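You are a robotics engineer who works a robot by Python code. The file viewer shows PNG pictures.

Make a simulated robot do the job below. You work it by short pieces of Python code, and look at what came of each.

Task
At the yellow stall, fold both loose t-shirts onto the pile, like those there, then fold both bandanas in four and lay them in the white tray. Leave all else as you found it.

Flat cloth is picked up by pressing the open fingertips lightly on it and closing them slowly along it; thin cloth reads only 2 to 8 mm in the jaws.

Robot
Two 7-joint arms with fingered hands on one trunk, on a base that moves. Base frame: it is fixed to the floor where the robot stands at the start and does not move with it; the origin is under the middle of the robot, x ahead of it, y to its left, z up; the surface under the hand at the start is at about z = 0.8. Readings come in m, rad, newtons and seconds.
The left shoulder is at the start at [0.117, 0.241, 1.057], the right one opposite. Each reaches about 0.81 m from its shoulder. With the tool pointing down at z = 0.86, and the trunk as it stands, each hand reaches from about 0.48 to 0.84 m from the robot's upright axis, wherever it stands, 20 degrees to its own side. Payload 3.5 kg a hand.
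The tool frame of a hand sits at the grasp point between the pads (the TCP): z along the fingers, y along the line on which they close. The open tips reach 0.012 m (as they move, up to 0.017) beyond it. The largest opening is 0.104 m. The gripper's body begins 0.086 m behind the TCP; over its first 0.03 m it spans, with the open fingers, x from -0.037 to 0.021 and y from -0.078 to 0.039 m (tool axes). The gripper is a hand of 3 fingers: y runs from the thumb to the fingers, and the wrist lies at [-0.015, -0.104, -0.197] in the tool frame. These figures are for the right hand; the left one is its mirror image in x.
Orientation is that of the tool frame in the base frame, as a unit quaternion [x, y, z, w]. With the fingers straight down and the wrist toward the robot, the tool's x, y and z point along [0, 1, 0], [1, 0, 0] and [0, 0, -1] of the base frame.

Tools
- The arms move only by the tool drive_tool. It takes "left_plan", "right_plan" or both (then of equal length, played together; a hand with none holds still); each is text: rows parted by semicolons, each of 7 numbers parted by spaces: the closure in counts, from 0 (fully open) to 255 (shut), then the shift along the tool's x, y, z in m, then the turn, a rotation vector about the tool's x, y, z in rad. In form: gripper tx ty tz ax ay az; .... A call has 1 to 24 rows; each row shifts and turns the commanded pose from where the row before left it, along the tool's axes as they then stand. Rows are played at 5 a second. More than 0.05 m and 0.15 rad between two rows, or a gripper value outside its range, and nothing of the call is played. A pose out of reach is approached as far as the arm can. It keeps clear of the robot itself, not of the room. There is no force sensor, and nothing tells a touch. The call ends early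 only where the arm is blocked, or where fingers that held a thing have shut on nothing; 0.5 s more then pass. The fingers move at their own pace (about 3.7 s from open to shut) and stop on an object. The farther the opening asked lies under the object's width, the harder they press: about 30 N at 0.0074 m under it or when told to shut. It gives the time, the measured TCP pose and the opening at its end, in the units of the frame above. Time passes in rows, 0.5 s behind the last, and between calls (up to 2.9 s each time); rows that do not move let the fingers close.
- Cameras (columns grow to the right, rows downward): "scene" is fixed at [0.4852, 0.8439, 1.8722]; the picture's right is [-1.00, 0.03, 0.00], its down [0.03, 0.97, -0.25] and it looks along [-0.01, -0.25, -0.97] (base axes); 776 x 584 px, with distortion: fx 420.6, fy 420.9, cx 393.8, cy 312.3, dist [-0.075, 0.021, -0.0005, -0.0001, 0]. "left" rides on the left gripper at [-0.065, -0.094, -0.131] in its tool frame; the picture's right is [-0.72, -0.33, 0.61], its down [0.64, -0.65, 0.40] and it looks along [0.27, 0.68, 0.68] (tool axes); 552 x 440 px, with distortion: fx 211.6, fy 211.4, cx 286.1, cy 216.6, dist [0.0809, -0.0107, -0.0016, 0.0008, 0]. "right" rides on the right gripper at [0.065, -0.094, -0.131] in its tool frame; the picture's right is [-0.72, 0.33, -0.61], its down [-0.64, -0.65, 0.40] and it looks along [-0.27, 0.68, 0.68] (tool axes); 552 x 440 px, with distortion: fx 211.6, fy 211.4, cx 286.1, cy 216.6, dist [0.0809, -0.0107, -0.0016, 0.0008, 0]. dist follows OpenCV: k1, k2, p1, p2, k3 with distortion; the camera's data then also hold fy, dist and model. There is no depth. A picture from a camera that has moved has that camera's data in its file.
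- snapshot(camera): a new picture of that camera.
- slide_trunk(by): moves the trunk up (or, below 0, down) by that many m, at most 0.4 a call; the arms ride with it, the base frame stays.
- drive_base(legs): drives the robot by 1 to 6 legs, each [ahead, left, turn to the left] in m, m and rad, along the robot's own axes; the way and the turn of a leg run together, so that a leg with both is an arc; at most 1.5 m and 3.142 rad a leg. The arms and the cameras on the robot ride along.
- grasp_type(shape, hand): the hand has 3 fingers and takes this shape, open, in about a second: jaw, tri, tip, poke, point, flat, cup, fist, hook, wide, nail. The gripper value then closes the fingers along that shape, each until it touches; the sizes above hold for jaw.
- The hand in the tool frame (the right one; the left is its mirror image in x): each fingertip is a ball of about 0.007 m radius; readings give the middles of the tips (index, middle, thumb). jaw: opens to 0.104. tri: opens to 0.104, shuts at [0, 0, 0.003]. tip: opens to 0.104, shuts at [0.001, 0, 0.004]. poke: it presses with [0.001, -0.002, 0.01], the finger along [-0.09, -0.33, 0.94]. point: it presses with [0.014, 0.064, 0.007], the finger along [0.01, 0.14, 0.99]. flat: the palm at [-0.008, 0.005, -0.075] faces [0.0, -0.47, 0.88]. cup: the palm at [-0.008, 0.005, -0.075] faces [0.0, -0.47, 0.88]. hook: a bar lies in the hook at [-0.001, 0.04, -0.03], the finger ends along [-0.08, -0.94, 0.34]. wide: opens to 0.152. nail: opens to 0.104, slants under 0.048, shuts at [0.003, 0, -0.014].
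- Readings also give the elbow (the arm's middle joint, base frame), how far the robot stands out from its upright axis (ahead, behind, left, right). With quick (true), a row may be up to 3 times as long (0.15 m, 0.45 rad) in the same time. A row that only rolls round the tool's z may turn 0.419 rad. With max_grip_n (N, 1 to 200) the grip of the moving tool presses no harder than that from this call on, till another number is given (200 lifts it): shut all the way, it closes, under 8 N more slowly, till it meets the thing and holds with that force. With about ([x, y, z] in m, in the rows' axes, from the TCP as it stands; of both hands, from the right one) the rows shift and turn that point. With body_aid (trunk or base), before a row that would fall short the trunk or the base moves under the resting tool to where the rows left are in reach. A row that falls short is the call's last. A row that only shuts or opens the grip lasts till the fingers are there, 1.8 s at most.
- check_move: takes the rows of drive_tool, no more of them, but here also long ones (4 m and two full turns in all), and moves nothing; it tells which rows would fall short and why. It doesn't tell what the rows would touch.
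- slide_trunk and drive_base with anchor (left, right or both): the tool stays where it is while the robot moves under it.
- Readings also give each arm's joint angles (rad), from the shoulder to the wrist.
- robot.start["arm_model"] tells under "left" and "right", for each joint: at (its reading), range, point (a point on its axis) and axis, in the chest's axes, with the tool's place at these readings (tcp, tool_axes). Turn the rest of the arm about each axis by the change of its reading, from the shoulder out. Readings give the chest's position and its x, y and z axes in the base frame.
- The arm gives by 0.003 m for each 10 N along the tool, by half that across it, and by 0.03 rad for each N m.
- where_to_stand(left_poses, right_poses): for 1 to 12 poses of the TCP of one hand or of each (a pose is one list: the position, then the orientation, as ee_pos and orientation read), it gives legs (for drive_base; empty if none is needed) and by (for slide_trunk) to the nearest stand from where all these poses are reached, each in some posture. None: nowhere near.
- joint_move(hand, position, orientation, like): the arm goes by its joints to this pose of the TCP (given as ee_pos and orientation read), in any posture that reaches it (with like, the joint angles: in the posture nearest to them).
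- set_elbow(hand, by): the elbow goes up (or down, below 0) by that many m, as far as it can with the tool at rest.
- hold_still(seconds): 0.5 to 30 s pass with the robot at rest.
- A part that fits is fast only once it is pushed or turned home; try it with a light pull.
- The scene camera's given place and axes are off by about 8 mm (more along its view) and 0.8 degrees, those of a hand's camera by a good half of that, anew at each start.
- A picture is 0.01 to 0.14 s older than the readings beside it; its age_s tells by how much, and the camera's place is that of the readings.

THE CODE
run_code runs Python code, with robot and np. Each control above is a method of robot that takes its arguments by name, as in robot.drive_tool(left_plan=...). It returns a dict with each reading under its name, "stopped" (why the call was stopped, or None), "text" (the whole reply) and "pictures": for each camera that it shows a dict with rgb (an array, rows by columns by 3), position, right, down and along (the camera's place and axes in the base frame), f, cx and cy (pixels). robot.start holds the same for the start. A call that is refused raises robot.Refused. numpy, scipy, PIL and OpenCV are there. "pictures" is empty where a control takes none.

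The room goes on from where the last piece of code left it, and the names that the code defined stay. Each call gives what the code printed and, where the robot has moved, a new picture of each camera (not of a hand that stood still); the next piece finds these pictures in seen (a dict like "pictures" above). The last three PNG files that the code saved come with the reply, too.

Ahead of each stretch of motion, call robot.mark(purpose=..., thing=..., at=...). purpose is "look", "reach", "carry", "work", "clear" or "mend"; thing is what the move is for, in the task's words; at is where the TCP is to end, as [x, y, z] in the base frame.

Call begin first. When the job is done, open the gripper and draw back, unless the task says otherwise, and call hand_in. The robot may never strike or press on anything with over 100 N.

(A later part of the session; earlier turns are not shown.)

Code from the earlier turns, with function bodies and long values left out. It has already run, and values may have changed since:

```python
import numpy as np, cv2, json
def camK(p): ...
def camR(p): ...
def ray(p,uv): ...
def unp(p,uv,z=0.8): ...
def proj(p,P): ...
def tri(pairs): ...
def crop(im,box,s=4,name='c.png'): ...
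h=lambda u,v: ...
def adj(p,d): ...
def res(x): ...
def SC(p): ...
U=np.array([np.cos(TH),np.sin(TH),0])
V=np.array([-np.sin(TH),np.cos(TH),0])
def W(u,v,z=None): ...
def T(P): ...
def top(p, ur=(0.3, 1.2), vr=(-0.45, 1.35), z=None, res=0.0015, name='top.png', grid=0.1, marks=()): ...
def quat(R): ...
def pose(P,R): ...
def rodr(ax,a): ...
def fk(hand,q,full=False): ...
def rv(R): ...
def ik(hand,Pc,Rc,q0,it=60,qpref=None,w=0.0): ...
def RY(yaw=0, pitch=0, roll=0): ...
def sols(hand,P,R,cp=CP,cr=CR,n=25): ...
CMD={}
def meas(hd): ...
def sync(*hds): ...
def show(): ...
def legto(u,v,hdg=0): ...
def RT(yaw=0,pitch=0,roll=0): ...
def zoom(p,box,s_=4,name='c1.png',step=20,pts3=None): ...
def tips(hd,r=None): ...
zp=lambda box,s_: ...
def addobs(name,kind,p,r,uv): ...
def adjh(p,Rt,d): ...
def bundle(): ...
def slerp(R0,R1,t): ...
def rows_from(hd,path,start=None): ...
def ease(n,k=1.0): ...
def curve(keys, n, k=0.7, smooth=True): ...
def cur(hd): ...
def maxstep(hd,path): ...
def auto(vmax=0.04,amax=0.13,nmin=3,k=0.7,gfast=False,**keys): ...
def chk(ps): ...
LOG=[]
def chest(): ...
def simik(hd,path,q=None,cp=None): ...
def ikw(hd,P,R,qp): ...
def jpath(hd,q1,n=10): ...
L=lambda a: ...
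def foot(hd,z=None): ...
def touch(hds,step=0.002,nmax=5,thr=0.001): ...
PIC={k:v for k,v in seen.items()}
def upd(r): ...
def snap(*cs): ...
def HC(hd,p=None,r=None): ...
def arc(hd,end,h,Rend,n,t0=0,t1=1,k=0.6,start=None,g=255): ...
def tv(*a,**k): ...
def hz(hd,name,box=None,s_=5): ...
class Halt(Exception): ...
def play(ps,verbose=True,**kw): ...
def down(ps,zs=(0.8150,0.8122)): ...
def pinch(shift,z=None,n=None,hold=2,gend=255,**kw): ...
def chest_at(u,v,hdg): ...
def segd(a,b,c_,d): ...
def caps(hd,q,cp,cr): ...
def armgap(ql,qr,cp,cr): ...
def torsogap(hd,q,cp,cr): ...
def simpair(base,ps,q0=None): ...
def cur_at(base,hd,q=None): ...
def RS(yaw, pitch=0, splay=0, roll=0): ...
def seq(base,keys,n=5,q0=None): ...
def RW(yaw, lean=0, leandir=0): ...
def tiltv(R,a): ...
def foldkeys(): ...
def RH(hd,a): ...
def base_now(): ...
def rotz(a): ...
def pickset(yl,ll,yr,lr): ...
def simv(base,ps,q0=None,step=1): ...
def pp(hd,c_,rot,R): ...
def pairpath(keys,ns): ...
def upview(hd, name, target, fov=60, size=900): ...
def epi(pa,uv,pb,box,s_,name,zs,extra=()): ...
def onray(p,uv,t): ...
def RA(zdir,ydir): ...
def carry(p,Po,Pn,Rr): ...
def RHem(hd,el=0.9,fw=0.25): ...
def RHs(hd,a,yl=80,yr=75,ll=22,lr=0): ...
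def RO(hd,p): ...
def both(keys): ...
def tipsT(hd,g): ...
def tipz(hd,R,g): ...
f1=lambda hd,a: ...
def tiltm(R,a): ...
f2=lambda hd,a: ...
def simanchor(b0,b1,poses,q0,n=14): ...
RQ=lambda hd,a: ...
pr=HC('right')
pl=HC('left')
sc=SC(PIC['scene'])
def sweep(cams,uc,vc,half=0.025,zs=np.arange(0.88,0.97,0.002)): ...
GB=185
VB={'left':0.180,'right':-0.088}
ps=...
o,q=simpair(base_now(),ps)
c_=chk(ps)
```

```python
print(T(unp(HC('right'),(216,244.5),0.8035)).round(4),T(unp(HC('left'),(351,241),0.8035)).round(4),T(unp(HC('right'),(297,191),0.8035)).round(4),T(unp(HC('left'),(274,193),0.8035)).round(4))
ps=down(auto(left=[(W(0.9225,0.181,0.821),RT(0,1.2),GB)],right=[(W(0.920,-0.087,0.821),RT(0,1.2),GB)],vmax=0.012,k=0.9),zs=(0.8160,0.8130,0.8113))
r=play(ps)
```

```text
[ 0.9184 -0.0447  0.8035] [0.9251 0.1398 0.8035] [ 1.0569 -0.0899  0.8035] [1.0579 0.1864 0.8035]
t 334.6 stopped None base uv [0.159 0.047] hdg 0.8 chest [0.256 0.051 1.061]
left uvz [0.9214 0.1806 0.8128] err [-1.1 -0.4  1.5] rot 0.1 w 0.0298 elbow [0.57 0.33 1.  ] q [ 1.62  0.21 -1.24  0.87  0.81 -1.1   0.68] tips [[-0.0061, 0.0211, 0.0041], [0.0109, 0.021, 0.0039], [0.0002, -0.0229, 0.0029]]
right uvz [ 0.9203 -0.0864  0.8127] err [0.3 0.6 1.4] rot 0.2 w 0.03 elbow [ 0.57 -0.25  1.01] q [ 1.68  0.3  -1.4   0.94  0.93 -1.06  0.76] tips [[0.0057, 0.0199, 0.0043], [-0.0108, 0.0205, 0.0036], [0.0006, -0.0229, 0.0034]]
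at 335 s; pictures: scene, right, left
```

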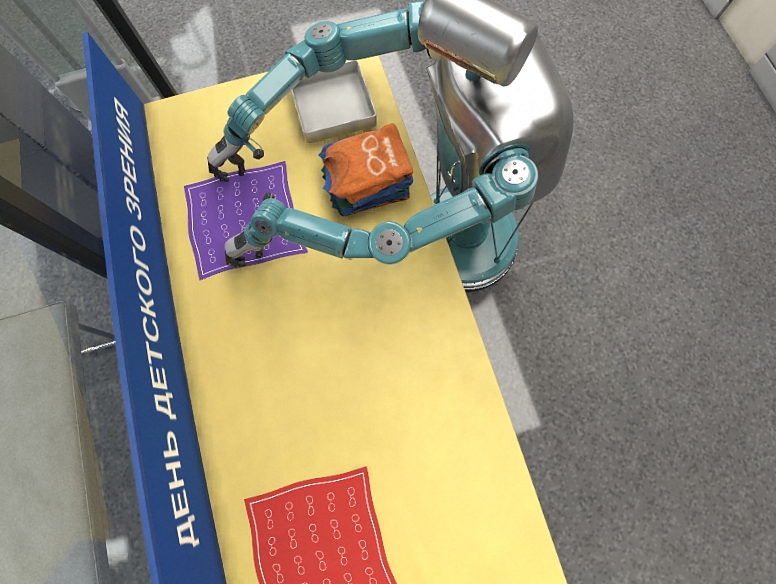

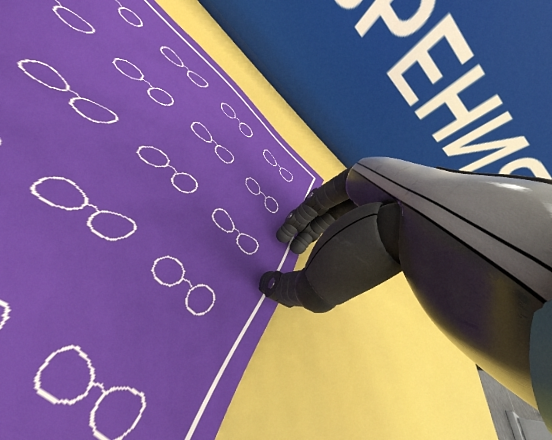

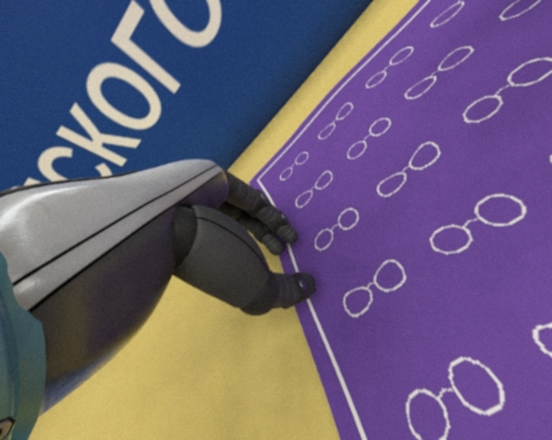

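```python
robot.mark(purpose='work',thing='purple bandana, fold in half',at=L(W(0.88,0.181,1.0)))
r=pinch({'left':0.0,'right':0.0},z=0.8106,max_grip_n=10)
ps=auto(left=[(W(0.921,0.181,0.87),RT(0,2),255)],right=[(W(0.919,-0.087,0.87),RT(0,2),255)],vmax=0.018,k=0.5)
r=play(ps); hz('left','c1.png',(170,80,490,380),3); hz('right','c2.png',(100,80,420,380),3)
```

```text
t 337.0 stopped None base uv [0.159 0.047] hdg 0.8 chest [0.256 0.051 1.061]
left uvz [0.9213 0.1802 0.8115] err [-1.2 -0.8  0.9] rot 0.1 w 0.0099 elbow [0.57 0.33 1.  ] q [ 1.62  0.21 -1.24  0.87  0.81 -1.1   0.69] tips [[-0.0047, 0.0052, 0.0022], [0.0108, 0.0105, 0.0031], [-0.0018, -0.0032, -0.0004]]
right uvz [ 0.9201 -0.0859  0.8116] err [0.1 1.1 1. ] rot 0.2 w 0.0082 elbow [ 0.57 -0.25  1.01] q [ 1.68  0.3  -1.4   0.95  0.93 -1.06  0.76] tips [[0.0059, 0.0083, 0.003], [-0.0113, 0.0079, 0.0015], [0.0013, -0.0059, 0.0009]]
{'stopped in row 4 (left hand)': 'the held thing left the tool; the commanded pose is now the measured one'}
t 338.6 stopped stopped in row 4 (left hand): the held thing left the tool; the commanded pose is now the measured one base uv [0.159 0.047] hdg 0.8 chest [0.257 0.051 1.06 ]
left uvz [0.9199 0.1803 0.8701] err [-1.1 -0.7  0.1] rot 0.2 w 0.0 elbow [0.57 0.34 1.03] q [ 1.72  0.24 -1.24  0.94  0.87 -1.19  0.7 ] tips [[-0.0054, 0.0045, 0.0039], [0.0105, 0.0054, 0.0033], [0.0012, -0.0039, 0.0025]]
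right uvz [ 0.9195 -0.0865  0.8703] err [0.5 0.5 0.3] rot 0.1 w 0.0046 elbow [ 0.58 -0.25  1.04] q [ 1.78  0.32 -1.39  1.    0.98 -1.15  0.76] tips [[0.0057, 0.0066, 0.0036], [-0.0104, 0.0059, 0.0021], [0.0013, -0.0059, 0.0009]]
Traceback (most recent call last):
  File "code127", line 4, in <module>
    r=play(ps); hz('left','c1.png',(170,80,490,380),3); hz('right','c2.png',(100,80,420,380),3)
  File "code28", line 15, in play
    show(); sync(*ps.keys()); raise Halt(r['stopped'])
                              ^^^^^^^^^^^^^^^^^^^^^^^^
Halt: stopped in row 4 (left hand): the held thing left the tool; the commanded pose is now the measured one
at 339 s; pictures: scene, right, left
```

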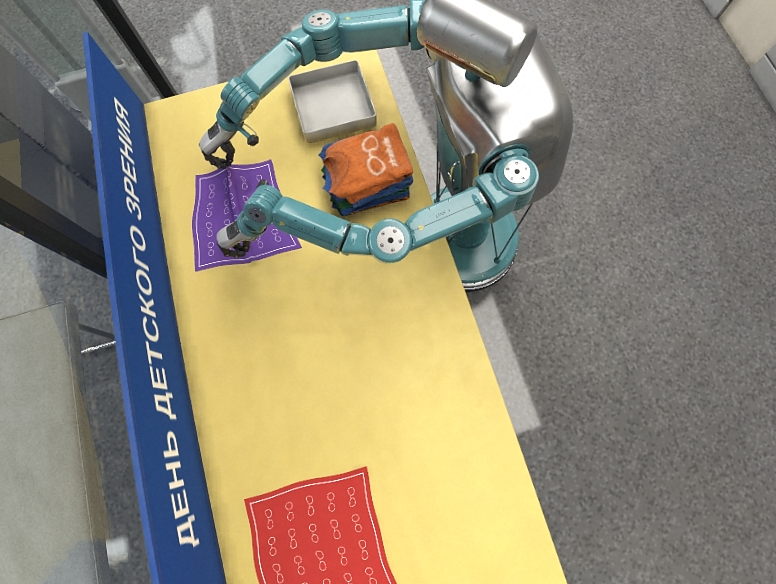

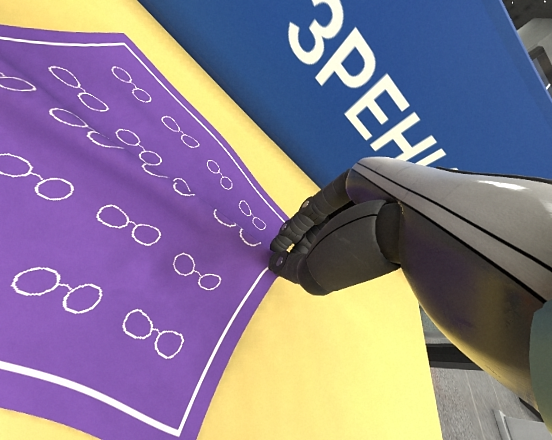

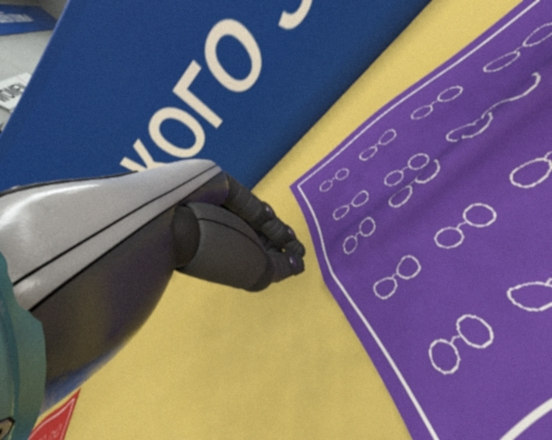

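```python
tv((0.74,1.1),(-0.12,0.26),0.0005,z=0.804,cam='left',name='c1.png')
tv((0.74,1.1),(-0.15,0.26),0.0005,z=0.804)
hz('right','c2.png',(200,180,360,320),6)
print(LOG[-2][-900:])
```

```text
: [[-0.0047, 0.0052, 0.0022], [0.0108, 0.0105, 0.0031], [-0.0018, -0.0032, -0.0004]]
left_joint angles: [1.62, 0.206, -1.239, 0.871, 0.812, -1.098, 0.688]
left_elbow: [0.472, 0.457, 0.997]
right_ee_pos: [0.9139, 0.137, 0.8116]
right_orientation: [0.616, 0.787, 0.009, 0.005]
right_width: 0.0082
right_shape: jaw
right_fingertips: [[0.0059, 0.0083, 0.003], [-0.0113, 0.0079, 0.0015], [0.0013, -0.0059, 0.0009]]
right_joint angles: [1.677, 0.297, -1.395, 0.946, 0.929, -1.059, 0.761]
right_elbow: [0.615, -0.103, 1.01]
left joints allow a turn about the tool's z of: [0.698, -0.698]
right joints allow a turn about the tool's z of: [0.698, -0.698]
trunk travel left (down, up): [-0.155, 0.6]
robot x, y, heading: [0.1427, 0.0841, 0.255]
stands out: [0.81, 0.24, 0.35, 0.37]
chest position: [0.2368, 0.111, 1.0611]
chest axes: [[0.9316, 0.2414, -0.2716], [-0.2508, 0.968, 0.0], [0.2629, 0.0681, 0.9624]]
at 339 s; pictures: c1.png, top.png, c2.png
```

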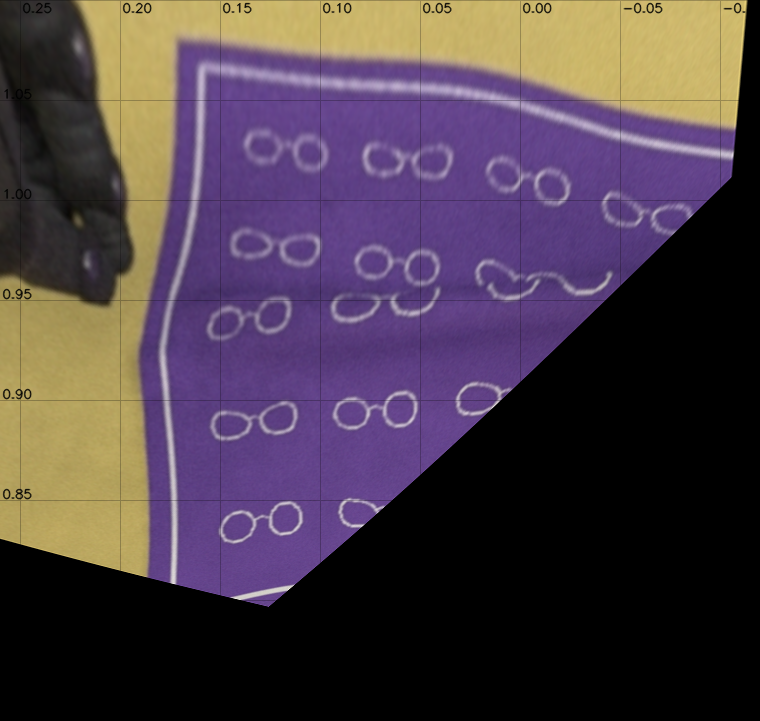

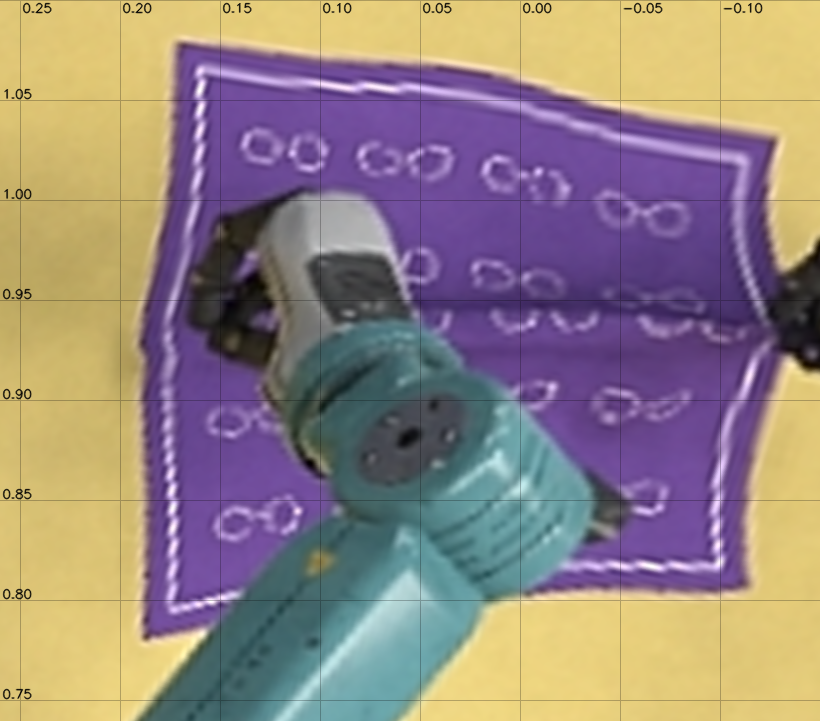

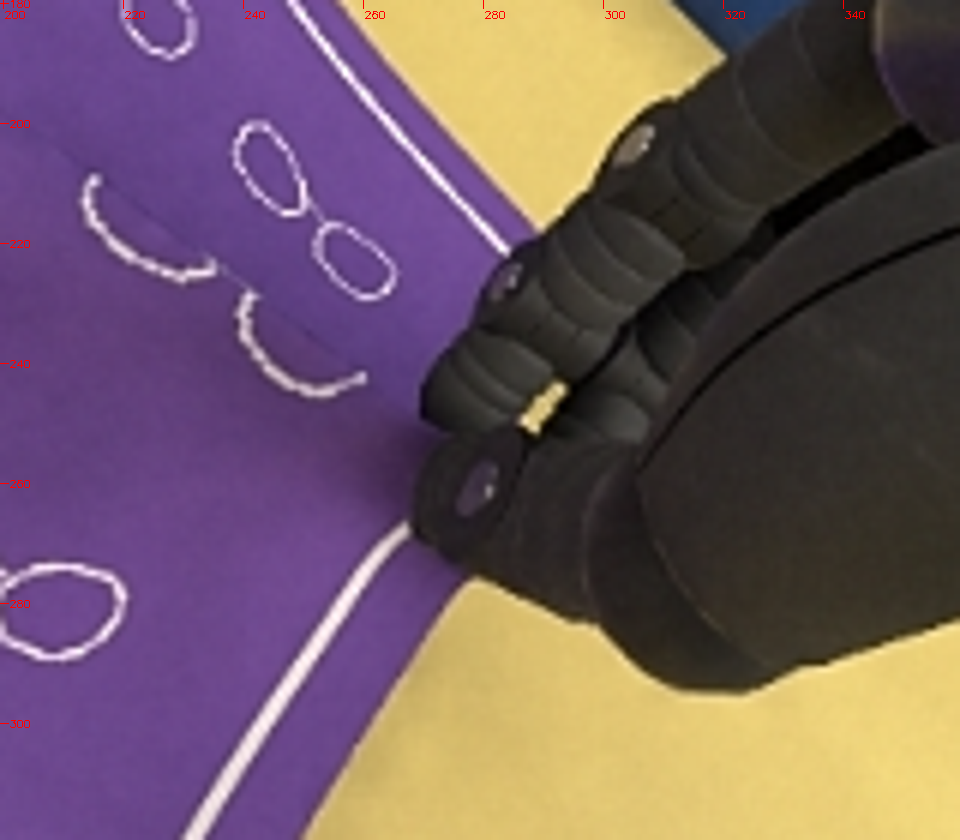

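```python
robot.mark(purpose='mend',thing='purple bandana, left edge',at=L(W(0.931,0.166,0.811)))
P,R=CMD['left']
ps={'left':curve([cur('left'),(W(0.928,0.170,0.858),RT(0,1.2),160),(W(0.931,0.166,0.838),RT(0,1.2),160)],8,k=0.5)}
ps['left']=[(P_,R_,160) for P_,R_,g_ in ps['left']]+[(W(0.931,0.166,z_),RT(0,1.2),160) for z_ in(0.829,0.821,0.816,0.8132,0.8117)]
c_=chk(ps);print(c_)
if 'short' not in c_:
    r=play(ps)
    r=pinch({'left':0.0},z=0.8112,max_grip_n=14)
    hz('left','c1.png',(220,170,380,330),6)
```

```text
every row is in reach
t 341.4 stopped None base uv [0.159 0.047] hdg 0.8 chest [0.257 0.051 1.061]
left uvz [0.9306 0.1662 0.8131] err [-0.4  0.2  1.4] rot 0.2 w 0.037 elbow [0.57 0.3  1.  ] q [ 1.65  0.12 -1.25  0.73  0.83 -1.07  0.65] tips [[-0.0064, 0.0262, 0.0037], [0.0113, 0.0259, 0.0041], [0.0001, -0.0272, 0.0031]]
right uvz [ 0.9193 -0.0863  0.8704] err [-0.2  0.1  0.1] rot 0.1 w 0.0046 elbow [ 0.58 -0.25  1.04] q [ 1.78  0.32 -1.39  1.    0.98 -1.15  0.76] tips [[0.0057, 0.0066, 0.0036], [-0.0104, 0.0059, 0.0021], [0.0013, -0.0059, 0.0009]]
t 344.3 stopped None base uv [0.159 0.047] hdg 0.8 chest [0.257 0.051 1.06 ]
left uvz [0.9304 0.1664 0.8116] err [-0.6  0.4  0.4] rot 0.2 w 0.0059 elbow [0.57 0.31 1.  ] q [ 1.65  0.12 -1.25  0.74  0.83 -1.06  0.65] tips [[-0.007, 0.0069, 0.0035], [0.0104, 0.006, 0.0017], [0.0, -0.0012, -0.0003]]
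right uvz [ 0.9194 -0.0862  0.8702] err [-0.   0.3 -0.1] rot 0.1 w 0.0046 elbow [ 0.58 -0.25  1.04] q [ 1.78  0.32 -1.39  1.    0.98 -1.15  0.76] tips [[0.0057, 0.0066, 0.0036], [-0.0104, 0.0059, 0.0021], [0.0013, -0.0059, 0.0009]]
at 344 s; pictures: scene, left, c1.png
```

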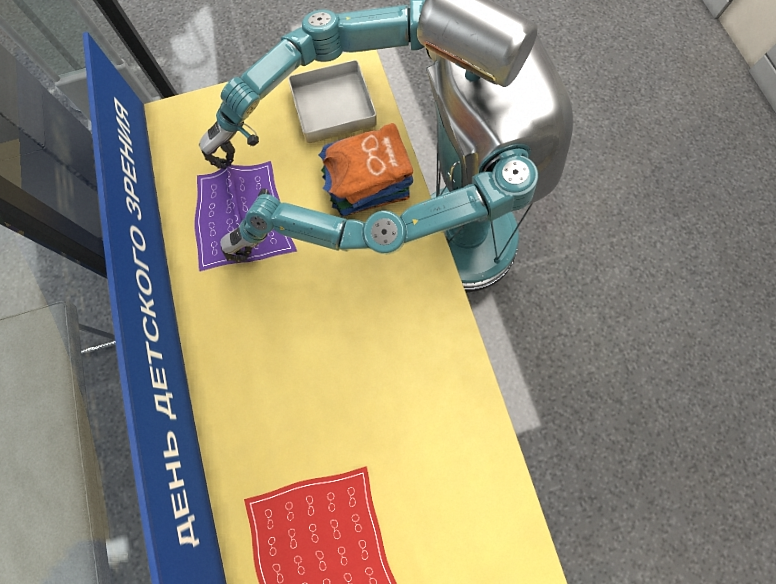

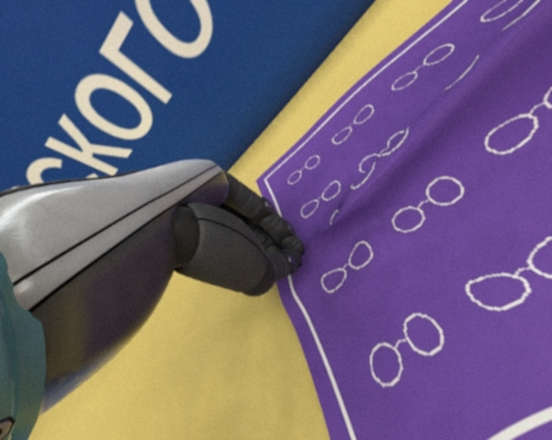

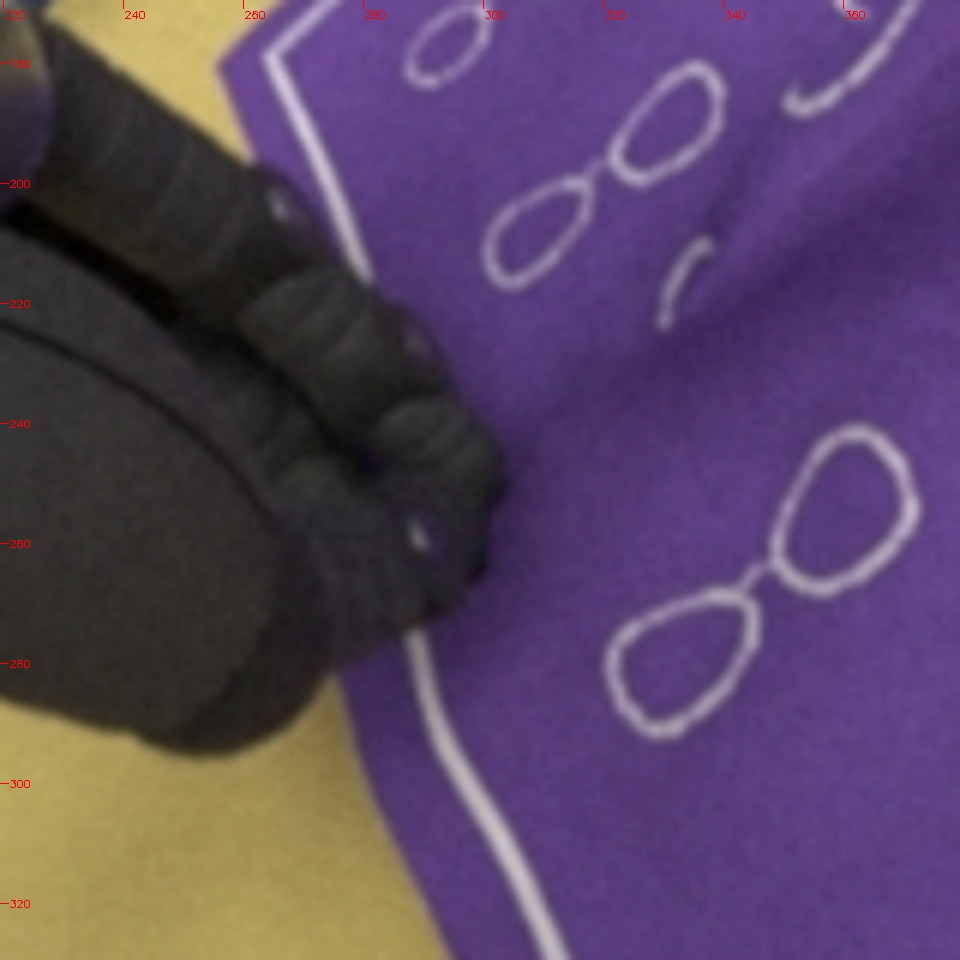

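```python
robot.mark(purpose='work',thing='purple bandana, fold in half',at=L(W(0.88,0.166,1.0)))
ps=auto(left=[(W(0.926,0.164,0.87),RT(0,2),255)],vmax=0.014,k=0.5)
try: r=play(ps)
except Halt as e: print('halt',e)
hz('left','c1.png',(200,140,440,360),4)
```

```text
{'stopped in row 5 (left hand)': 'the held thing left the tool; the commanded pose is now the measured one'}
t 345.6 stopped stopped in row 5 (left hand): the held thing left the tool; the commanded pose is now the measured one base uv [0.159 0.047] hdg 0.8 chest [0.257 0.051 1.06 ]
left uvz [0.9266 0.1649 0.8588] err [  0.6   0.9 -11.2] rot 0.5 w 0.0 elbow [0.57 0.31 1.02] q [ 1.71  0.15 -1.22  0.82  0.84 -1.17  0.66] tips [[-0.0052, 0.0047, 0.0041], [0.0104, 0.0028, 0.004], [-0.0006, -0.0036, 0.003]]
right uvz [ 0.9194 -0.0864  0.8703] err [-0.1  0.1  0. ] rot 0.0 w 0.0046 elbow [ 0.58 -0.25  1.04] q [ 1.78  0.32 -1.39  1.    0.98 -1.15  0.76] tips [[0.0057, 0.0066, 0.0036], [-0.0104, 0.0059, 0.0021], [0.0013, -0.0059, 0.0009]]
halt stopped in row 5 (left hand): the held thing left the tool; the commanded pose is now the measured one
at 346 s; pictures: scene, left, c1.png
```

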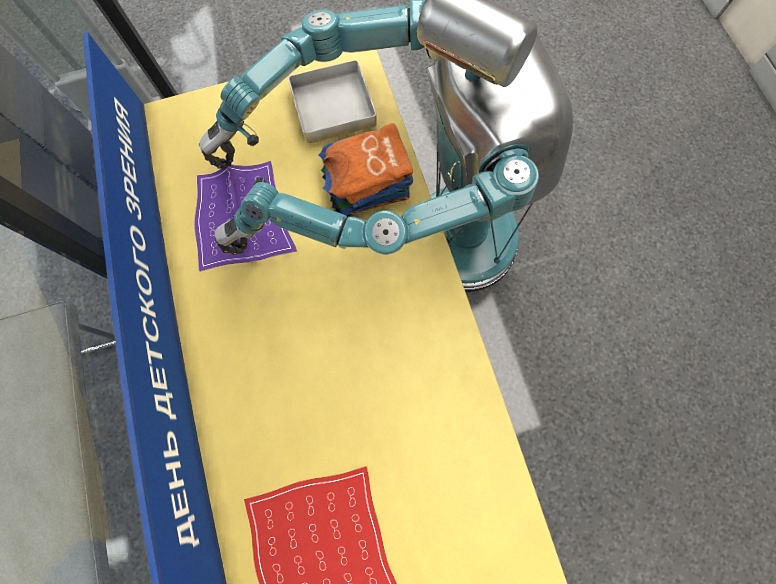

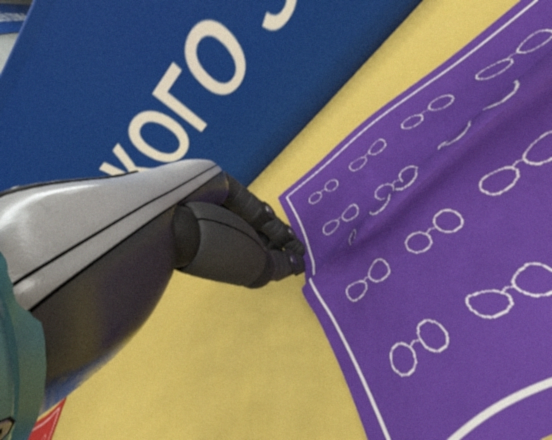

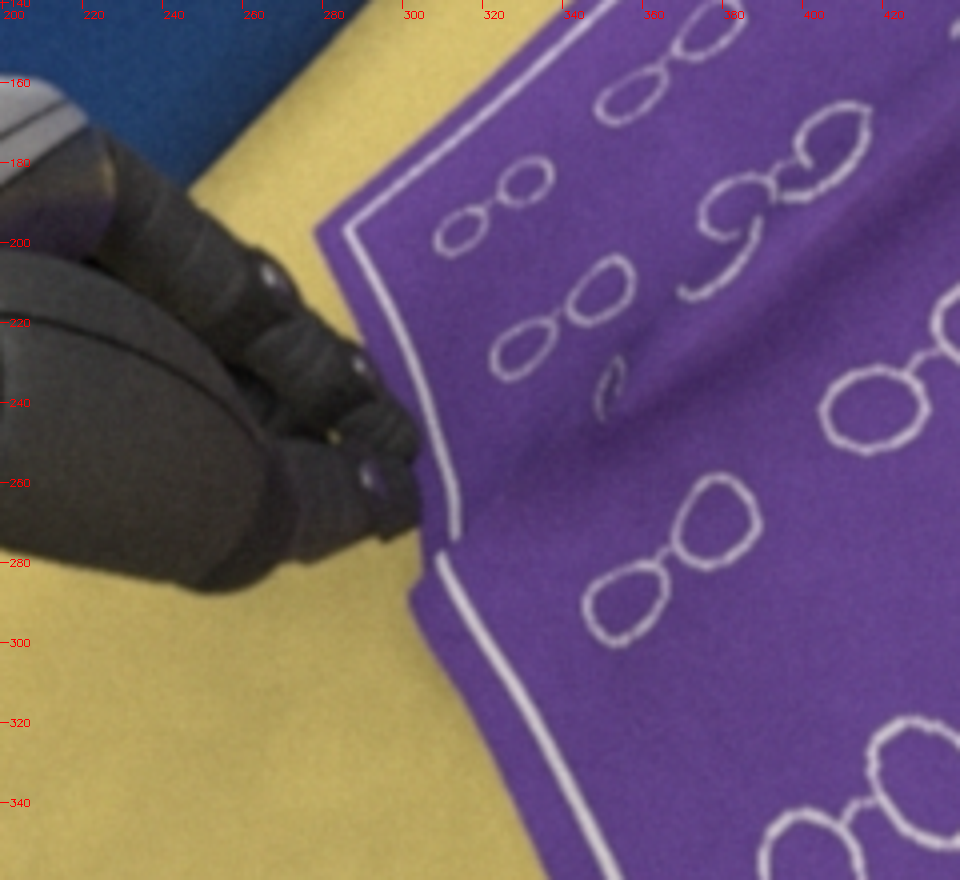

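```python
tv((0.74,1.1),(-0.12,0.26),0.0005,z=0.804,cam='left',name='c1.png')
tv((0.74,1.1),(-0.15,0.26),0.0005,z=0.804)
upview('left','c2.png',W(0.93,0.15,0.81),fov=40,size=800)
```

```text
at 346 s; pictures: c1.png, top.png, c2.png
```

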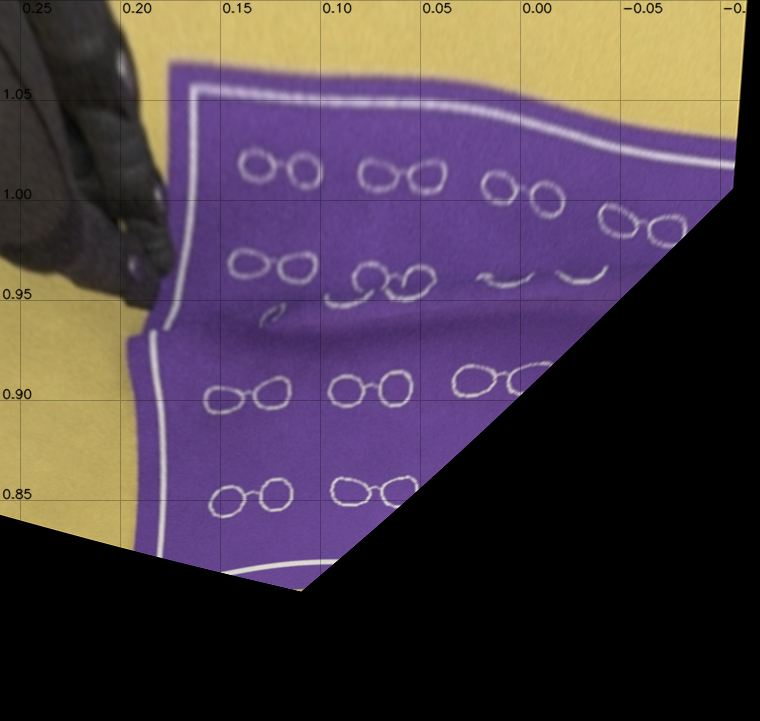

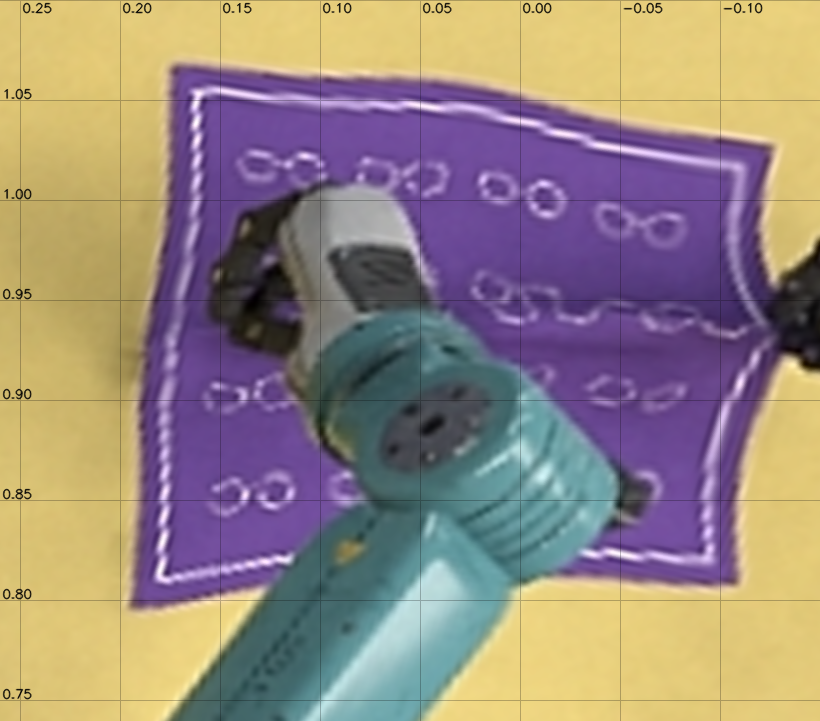

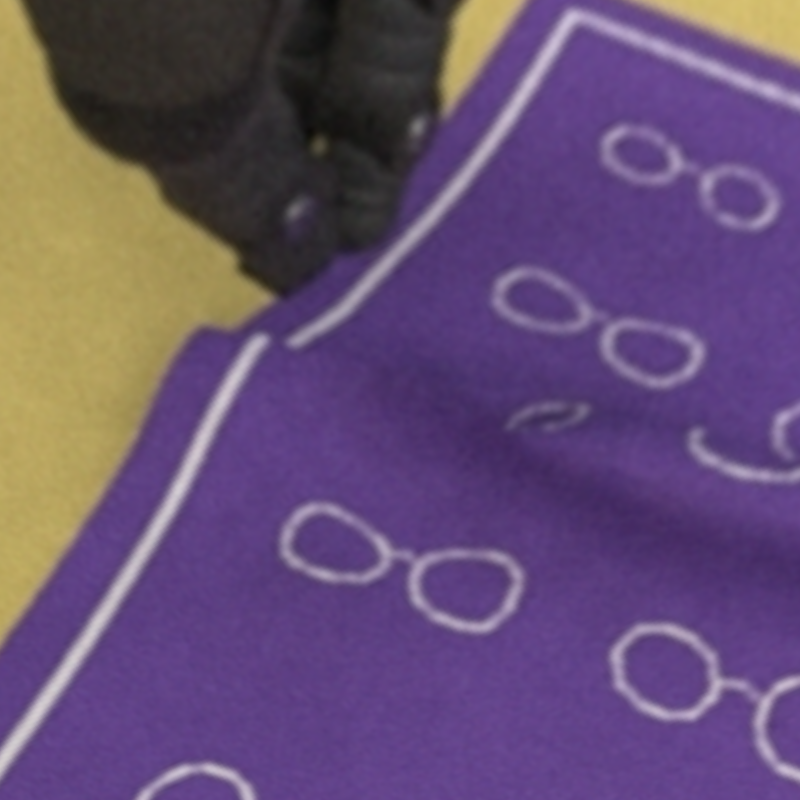

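```python
robot.mark(purpose='mend',thing='purple bandana, left edge',at=L(W(0.932,0.168,0.81)))
GW=130
ps={'left':curve([cur('left'),(W(0.932,0.168,0.842),RT(0,1.2),GW)],9,k=0.5)}
ps['left']=[(P_,R_,GW) for P_,R_,g_ in ps['left']]+[(W(0.932,0.168,z_),RT(0,1.2),GW) for z_ in(0.832,0.823,0.817,0.8132,0.8108)]
c_=chk(ps);print(c_)
if 'short' not in c_:
    r=play(ps)
    r=pinch({'left':0.0},z=0.8098,n=14,max_grip_n=12)
    hz('left','c1.png',(220,170,380,330),6)
```

```text
every row is in reach
t 348.6 stopped None base uv [0.159 0.047] hdg 0.8 chest [0.256 0.051 1.061]
left uvz [0.9321 0.1682 0.8133] err [0.1 0.2 2.5] rot 0.3 w 0.0498 elbow [0.57 0.31 1.  ] q [ 1.64  0.12 -1.22  0.73  0.81 -1.06  0.64] tips [[-0.0058, 0.0324, 0.0042], [0.0106, 0.033, 0.0046], [-0.0002, -0.0338, 0.0033]]
right uvz [ 0.9192 -0.0864  0.8706] err [-0.3  0.1  0.3] rot 0.0 w 0.0046 elbow [ 0.58 -0.25  1.04] q [ 1.78  0.32 -1.39  1.    0.98 -1.15  0.76] tips [[0.0057, 0.0066, 0.0036], [-0.0104, 0.0059, 0.0021], [0.0013, -0.0059, 0.0009]]
t 353.6 stopped None base uv [0.159 0.047] hdg 0.8 chest [0.257 0.051 1.061]
left uvz [0.9321 0.1679 0.8118] err [ 0.1 -0.1  2. ] rot 0.3 w 0.0089 elbow [0.57 0.31 1.  ] q [ 1.64  0.12 -1.22  0.73  0.81 -1.06  0.64] tips [[-0.006, 0.0096, 0.0022], [0.0114, 0.0121, 0.0031], [-0.0006, -0.0039, 0.0019]]
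right uvz [ 0.9192 -0.0863  0.8704] err [-0.3  0.2  0.1] rot 0.0 w 0.0046 elbow [ 0.58 -0.25  1.04] q [ 1.78  0.32 -1.39  1.    0.98 -1.15  0.76] tips [[0.0057, 0.0066, 0.0036], [-0.0104, 0.0059, 0.0021], [0.0013, -0.0059, 0.0009]]
at 354 s; pictures: scene, left, c1.png
```

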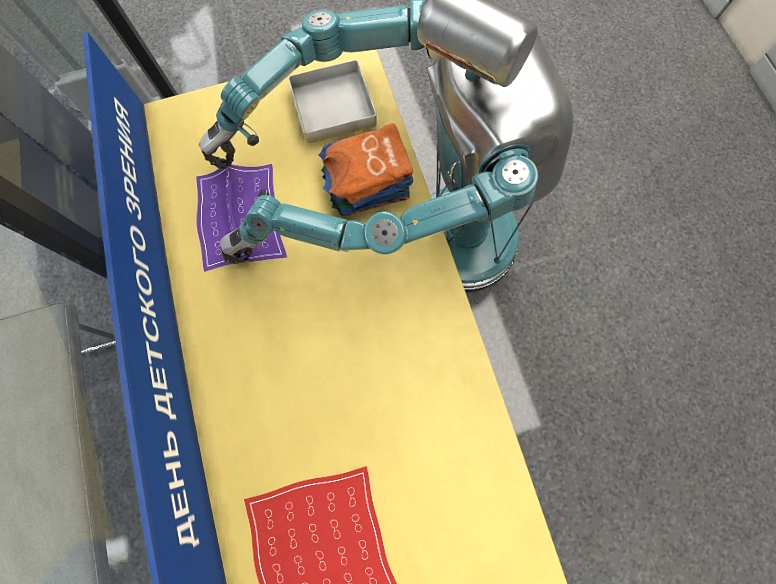

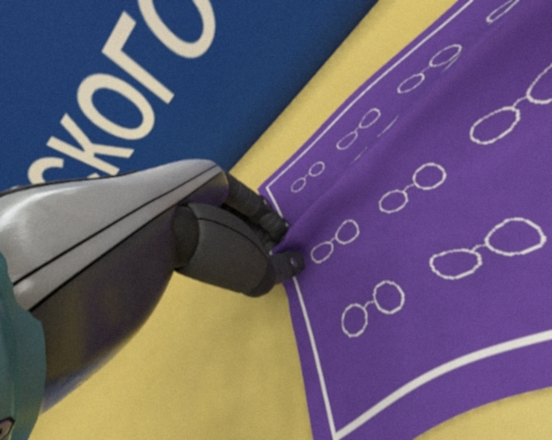

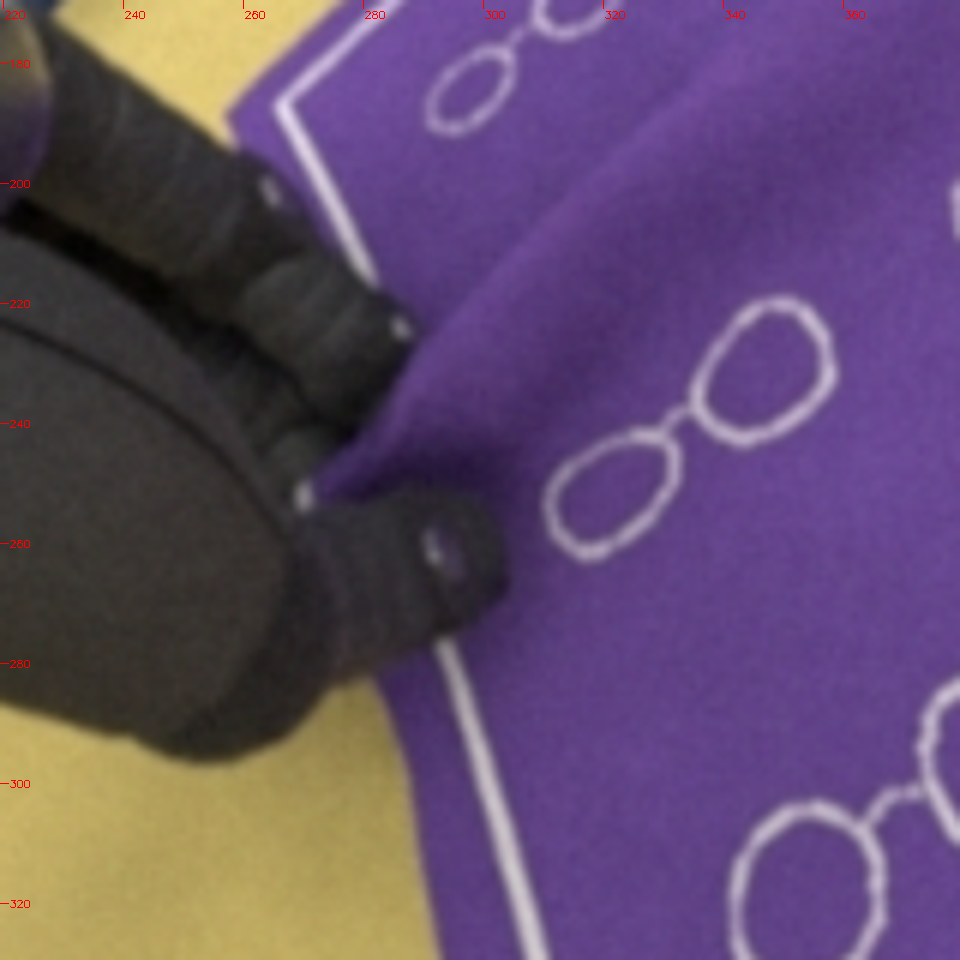

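```python
robot.mark(purpose='work',thing='purple bandana, fold in half',at=L(W(0.90,0.168,1.0)))
ps={'left':curve([cur('left'),(W(0.925,0.166,0.88),RT(0,2),255),(W(0.90,0.168,0.995),RT(0,5),255)],13,k=0.6)}
ps['right']=[cur('right')]*5+curve([cur('right'),(W(0.90,-0.086,0.995),RT(0,5),255)],8,k=0.6)
print([round(a[0][2]-b[0][2],3) for a,b in zip(ps['left'],ps['right'])])
r=play(ps); snap('left','right','scene')
upview('left','c1.png',W(0.90,0.08,0.91),fov=90,size=800); upview('right','c2.png',W(0.90,0.0,0.91),fov=90,size=800)
zoom(SC(PIC['scene']),(160,90,320,280),5,'c3.png')
```

```text
[np.float64(-0.053), np.float64(-0.042), np.float64(-0.029), np.float64(-0.013), np.float64(0.005), np.float64(0.014), np.float64(0.019), np.float64(0.019), np.float64(0.016), np.float64(0.011), np.float64(0.006), np.float64(0.002), np.float64(0.0)]
t 356.7 stopped None base uv [0.159 0.047] hdg 0.8 chest [0.257 0.051 1.061]
left uvz [0.9001 0.1678 0.9945] err [ 0.1 -0.2 -0.5] rot 0.2 w 0.0067 elbow [0.57 0.34 1.08] q [ 1.88  0.23 -1.13  1.03  0.88 -1.42  0.69] tips [[-0.0058, 0.01, 0.004], [0.0111, 0.0098, 0.0028], [-0.0016, -0.0047, 0.0017]]
right uvz [ 0.8999 -0.0855  0.9952] err [-0.1  0.5  0.2] rot 0.3 w 0.0046 elbow [ 0.57 -0.27  1.1 ] q [ 1.97  0.36 -1.32  1.11  1.05 -1.34  0.75] tips [[0.0057, 0.0066, 0.0036], [-0.0104, 0.0059, 0.0021], [0.0013, -0.0059, 0.0009]]
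at 357 s; pictures: scene, right, left, c1.png, c2.png, c3.png
```

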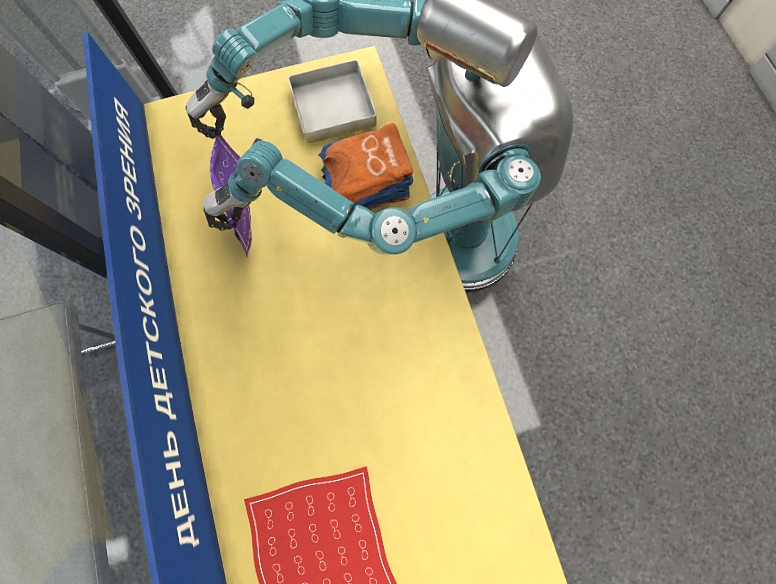

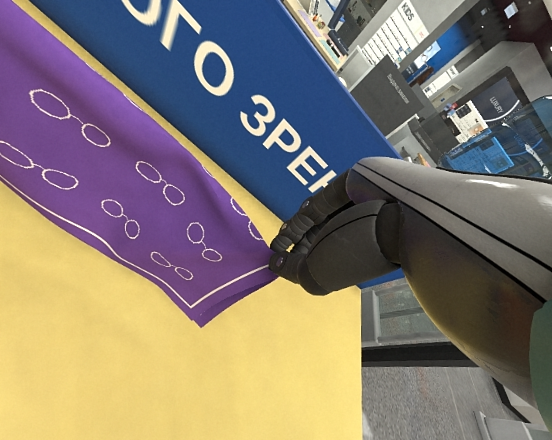

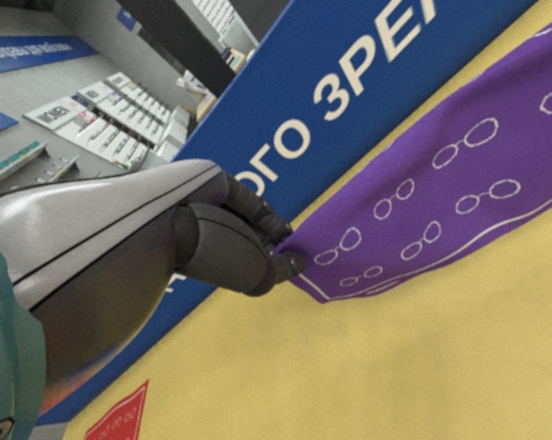

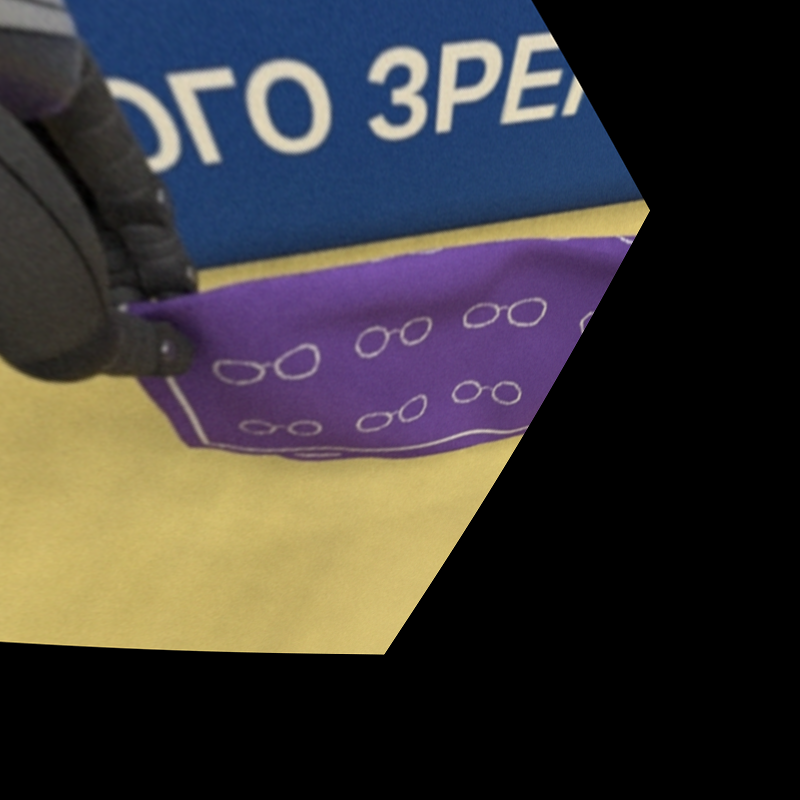

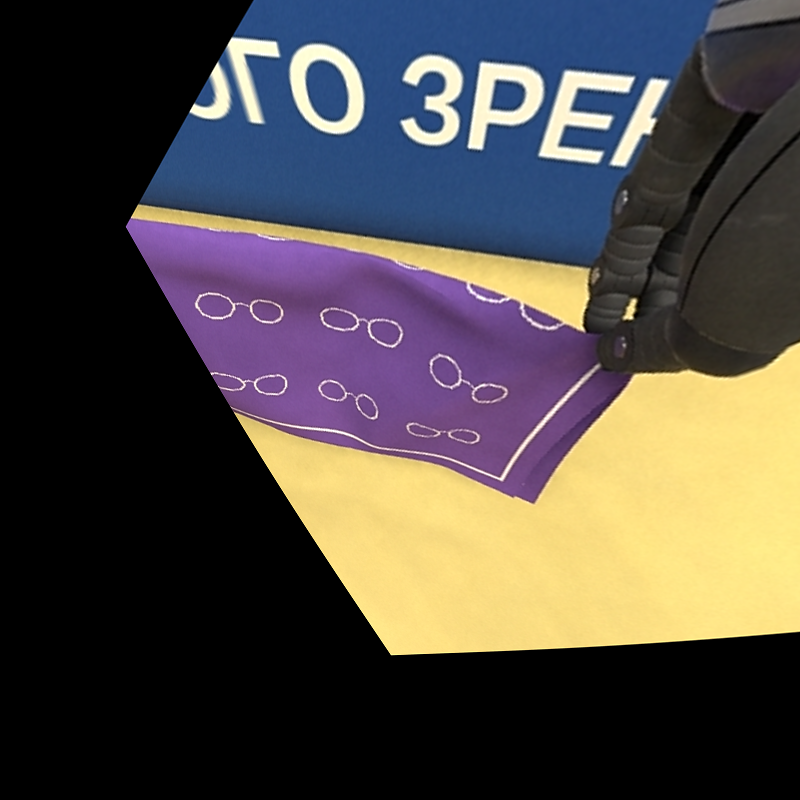

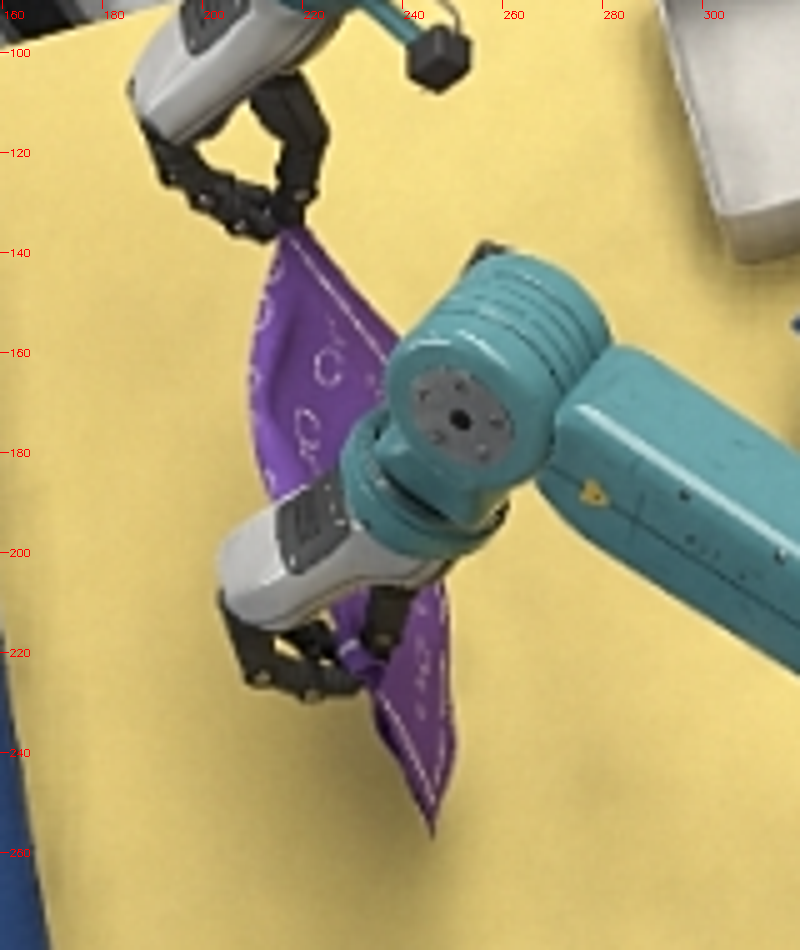

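```python
def pilegap(base,hd,q):
    cp,cr=chest_at(*base); g=9
    for a,b,r_ in caps(hd,q,cp,cr):
        for t in np.linspace(0,1,8):
            p=T(a*(1-t)+b*t); d=np.maximum(np.maximum(np.array([0.44,-0.05,0.8])-p,p-np.array([0.685,0.145,0.935])),0); g=min(g,np.linalg.norm(d)-r_)
    return g
def simp(base,ps,q0=None):
    q=q0; agg=None; n=len(next(iter(ps.values())))
    for i in range(n):
        o,q=simpair(base,{hd:[ps[hd][i]] for hd in ps},q0=q); o['pile']=round(float(min(pilegap(base,hd,q[hd]) for hd in q)),3)
        agg=o if agg is None else {k:(max if k in('eL','eR','dq') else min)(agg[k],o[k]) for k in o}
    return agg,q
def inl(c,rot,sep=0.259): 
    d=rotz(rot)@V*sep/2; return {'left':c+d,'right':c-d}
def fL(hd,a,yl=62,ll=5,yr=85,lr=15): return tiltm(RW(yl,ll,0),a) if hd=='left' else tiltm(RW(yr,lr,0),a)
for base in((0.10,0.30,25),(0.10,0.25,30),(0.08,0.30,20),(0.08,0.2,35),(0.10,0.35,20)):
  for yl in(62,72):
    keys={hd:[(inl(W(0.735,0.60,0.99),60)[hd],rotz(-25)@fL(hd,3,yl),255),(inl(W(0.718,0.62,0.95),90)[hd],fL(hd,5,yl),255),(inl(W(0.718,0.52,0.90),90)[hd],fL(hd,15,yl),255),(inl(W(0.718,0.43,0.825),90)[hd],fL(hd,30,yl),255)] for hd in('left','right')}
    print(base,yl,simp(base,seq(base,keys,n=6))[0])
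```

```text
(0.1, 0.3, 25) 62 {'eL': 0.0946, 'eR': 1.0198, 'gap': 0.044, 'low': 0.062, 'mar': 0.02, 'tg': 0.095, 'dq': 1.74, 'pile': 0.093}
(0.1, 0.3, 25) 72 {'eL': 0.1219, 'eR': 1.0198, 'gap': 0.032, 'low': 0.066, 'mar': 0.02, 'tg': 0.095, 'dq': 1.74, 'pile': 0.093}
(0.1, 0.25, 30) 62 {'eL': 0.0682, 'eR': 0.0522, 'gap': 0.06, 'low': 0.05, 'mar': 0.02, 'tg': 0.131, 'dq': 0.38, 'pile': -0.046}
(0.1, 0.25, 30) 72 {'eL': 0.0982, 'eR': 0.0522, 'gap': 0.053, 'low': 0.05, 'mar': 0.02, 'tg': 0.127, 'dq': 0.38, 'pile': -0.046}
(0.08, 0.3, 20) 62 {'eL': 0.0582, 'eR': 0.0859, 'gap': 0.042, 'low': 0.05, 'mar': 0.02, 'tg': 0.129, 'dq': 0.4, 'pile': -0.038}
(0.08, 0.3, 20) 72 {'eL': 0.0864, 'eR': 0.0859, 'gap': 0.028, 'low': 0.05, 'mar': 0.02, 'tg': 0.125, 'dq': 0.4, 'pile': -0.038}
(0.08, 0.2, 35) 62 {'eL': 0.0532, 'eR': 1.0823, 'gap': 0.06, 'low': 0.051, 'mar': 0.02, 'tg': 0.08, 'dq': 1.76, 'pile': 0.077}
(0.08, 0.2, 35) 72 {'eL': 0.0913, 'eR': 1.0823, 'gap': 0.053, 'low': 0.052, 'mar': 0.02, 'tg': 0.08, 'dq': 1.76, 'pile': 0.077}
(0.1, 0.35, 20) 62 {'eL': 0.1209, 'eR': 0.9871, 'gap': 0.044, 'low': 0.064, 'mar': 0.02, 'tg': 0.095, 'dq': 1.4, 'pile': 0.097}
(0.1, 0.35, 20) 72 {'eL': 0.1464, 'eR': 0.9871, 'gap': 0.036, 'low': 0.068, 'mar': 0.02, 'tg': 0.095, 'dq': 1.4, 'pile': 0.097}
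at 357 s; pictures: none, as the robot has not moved
```

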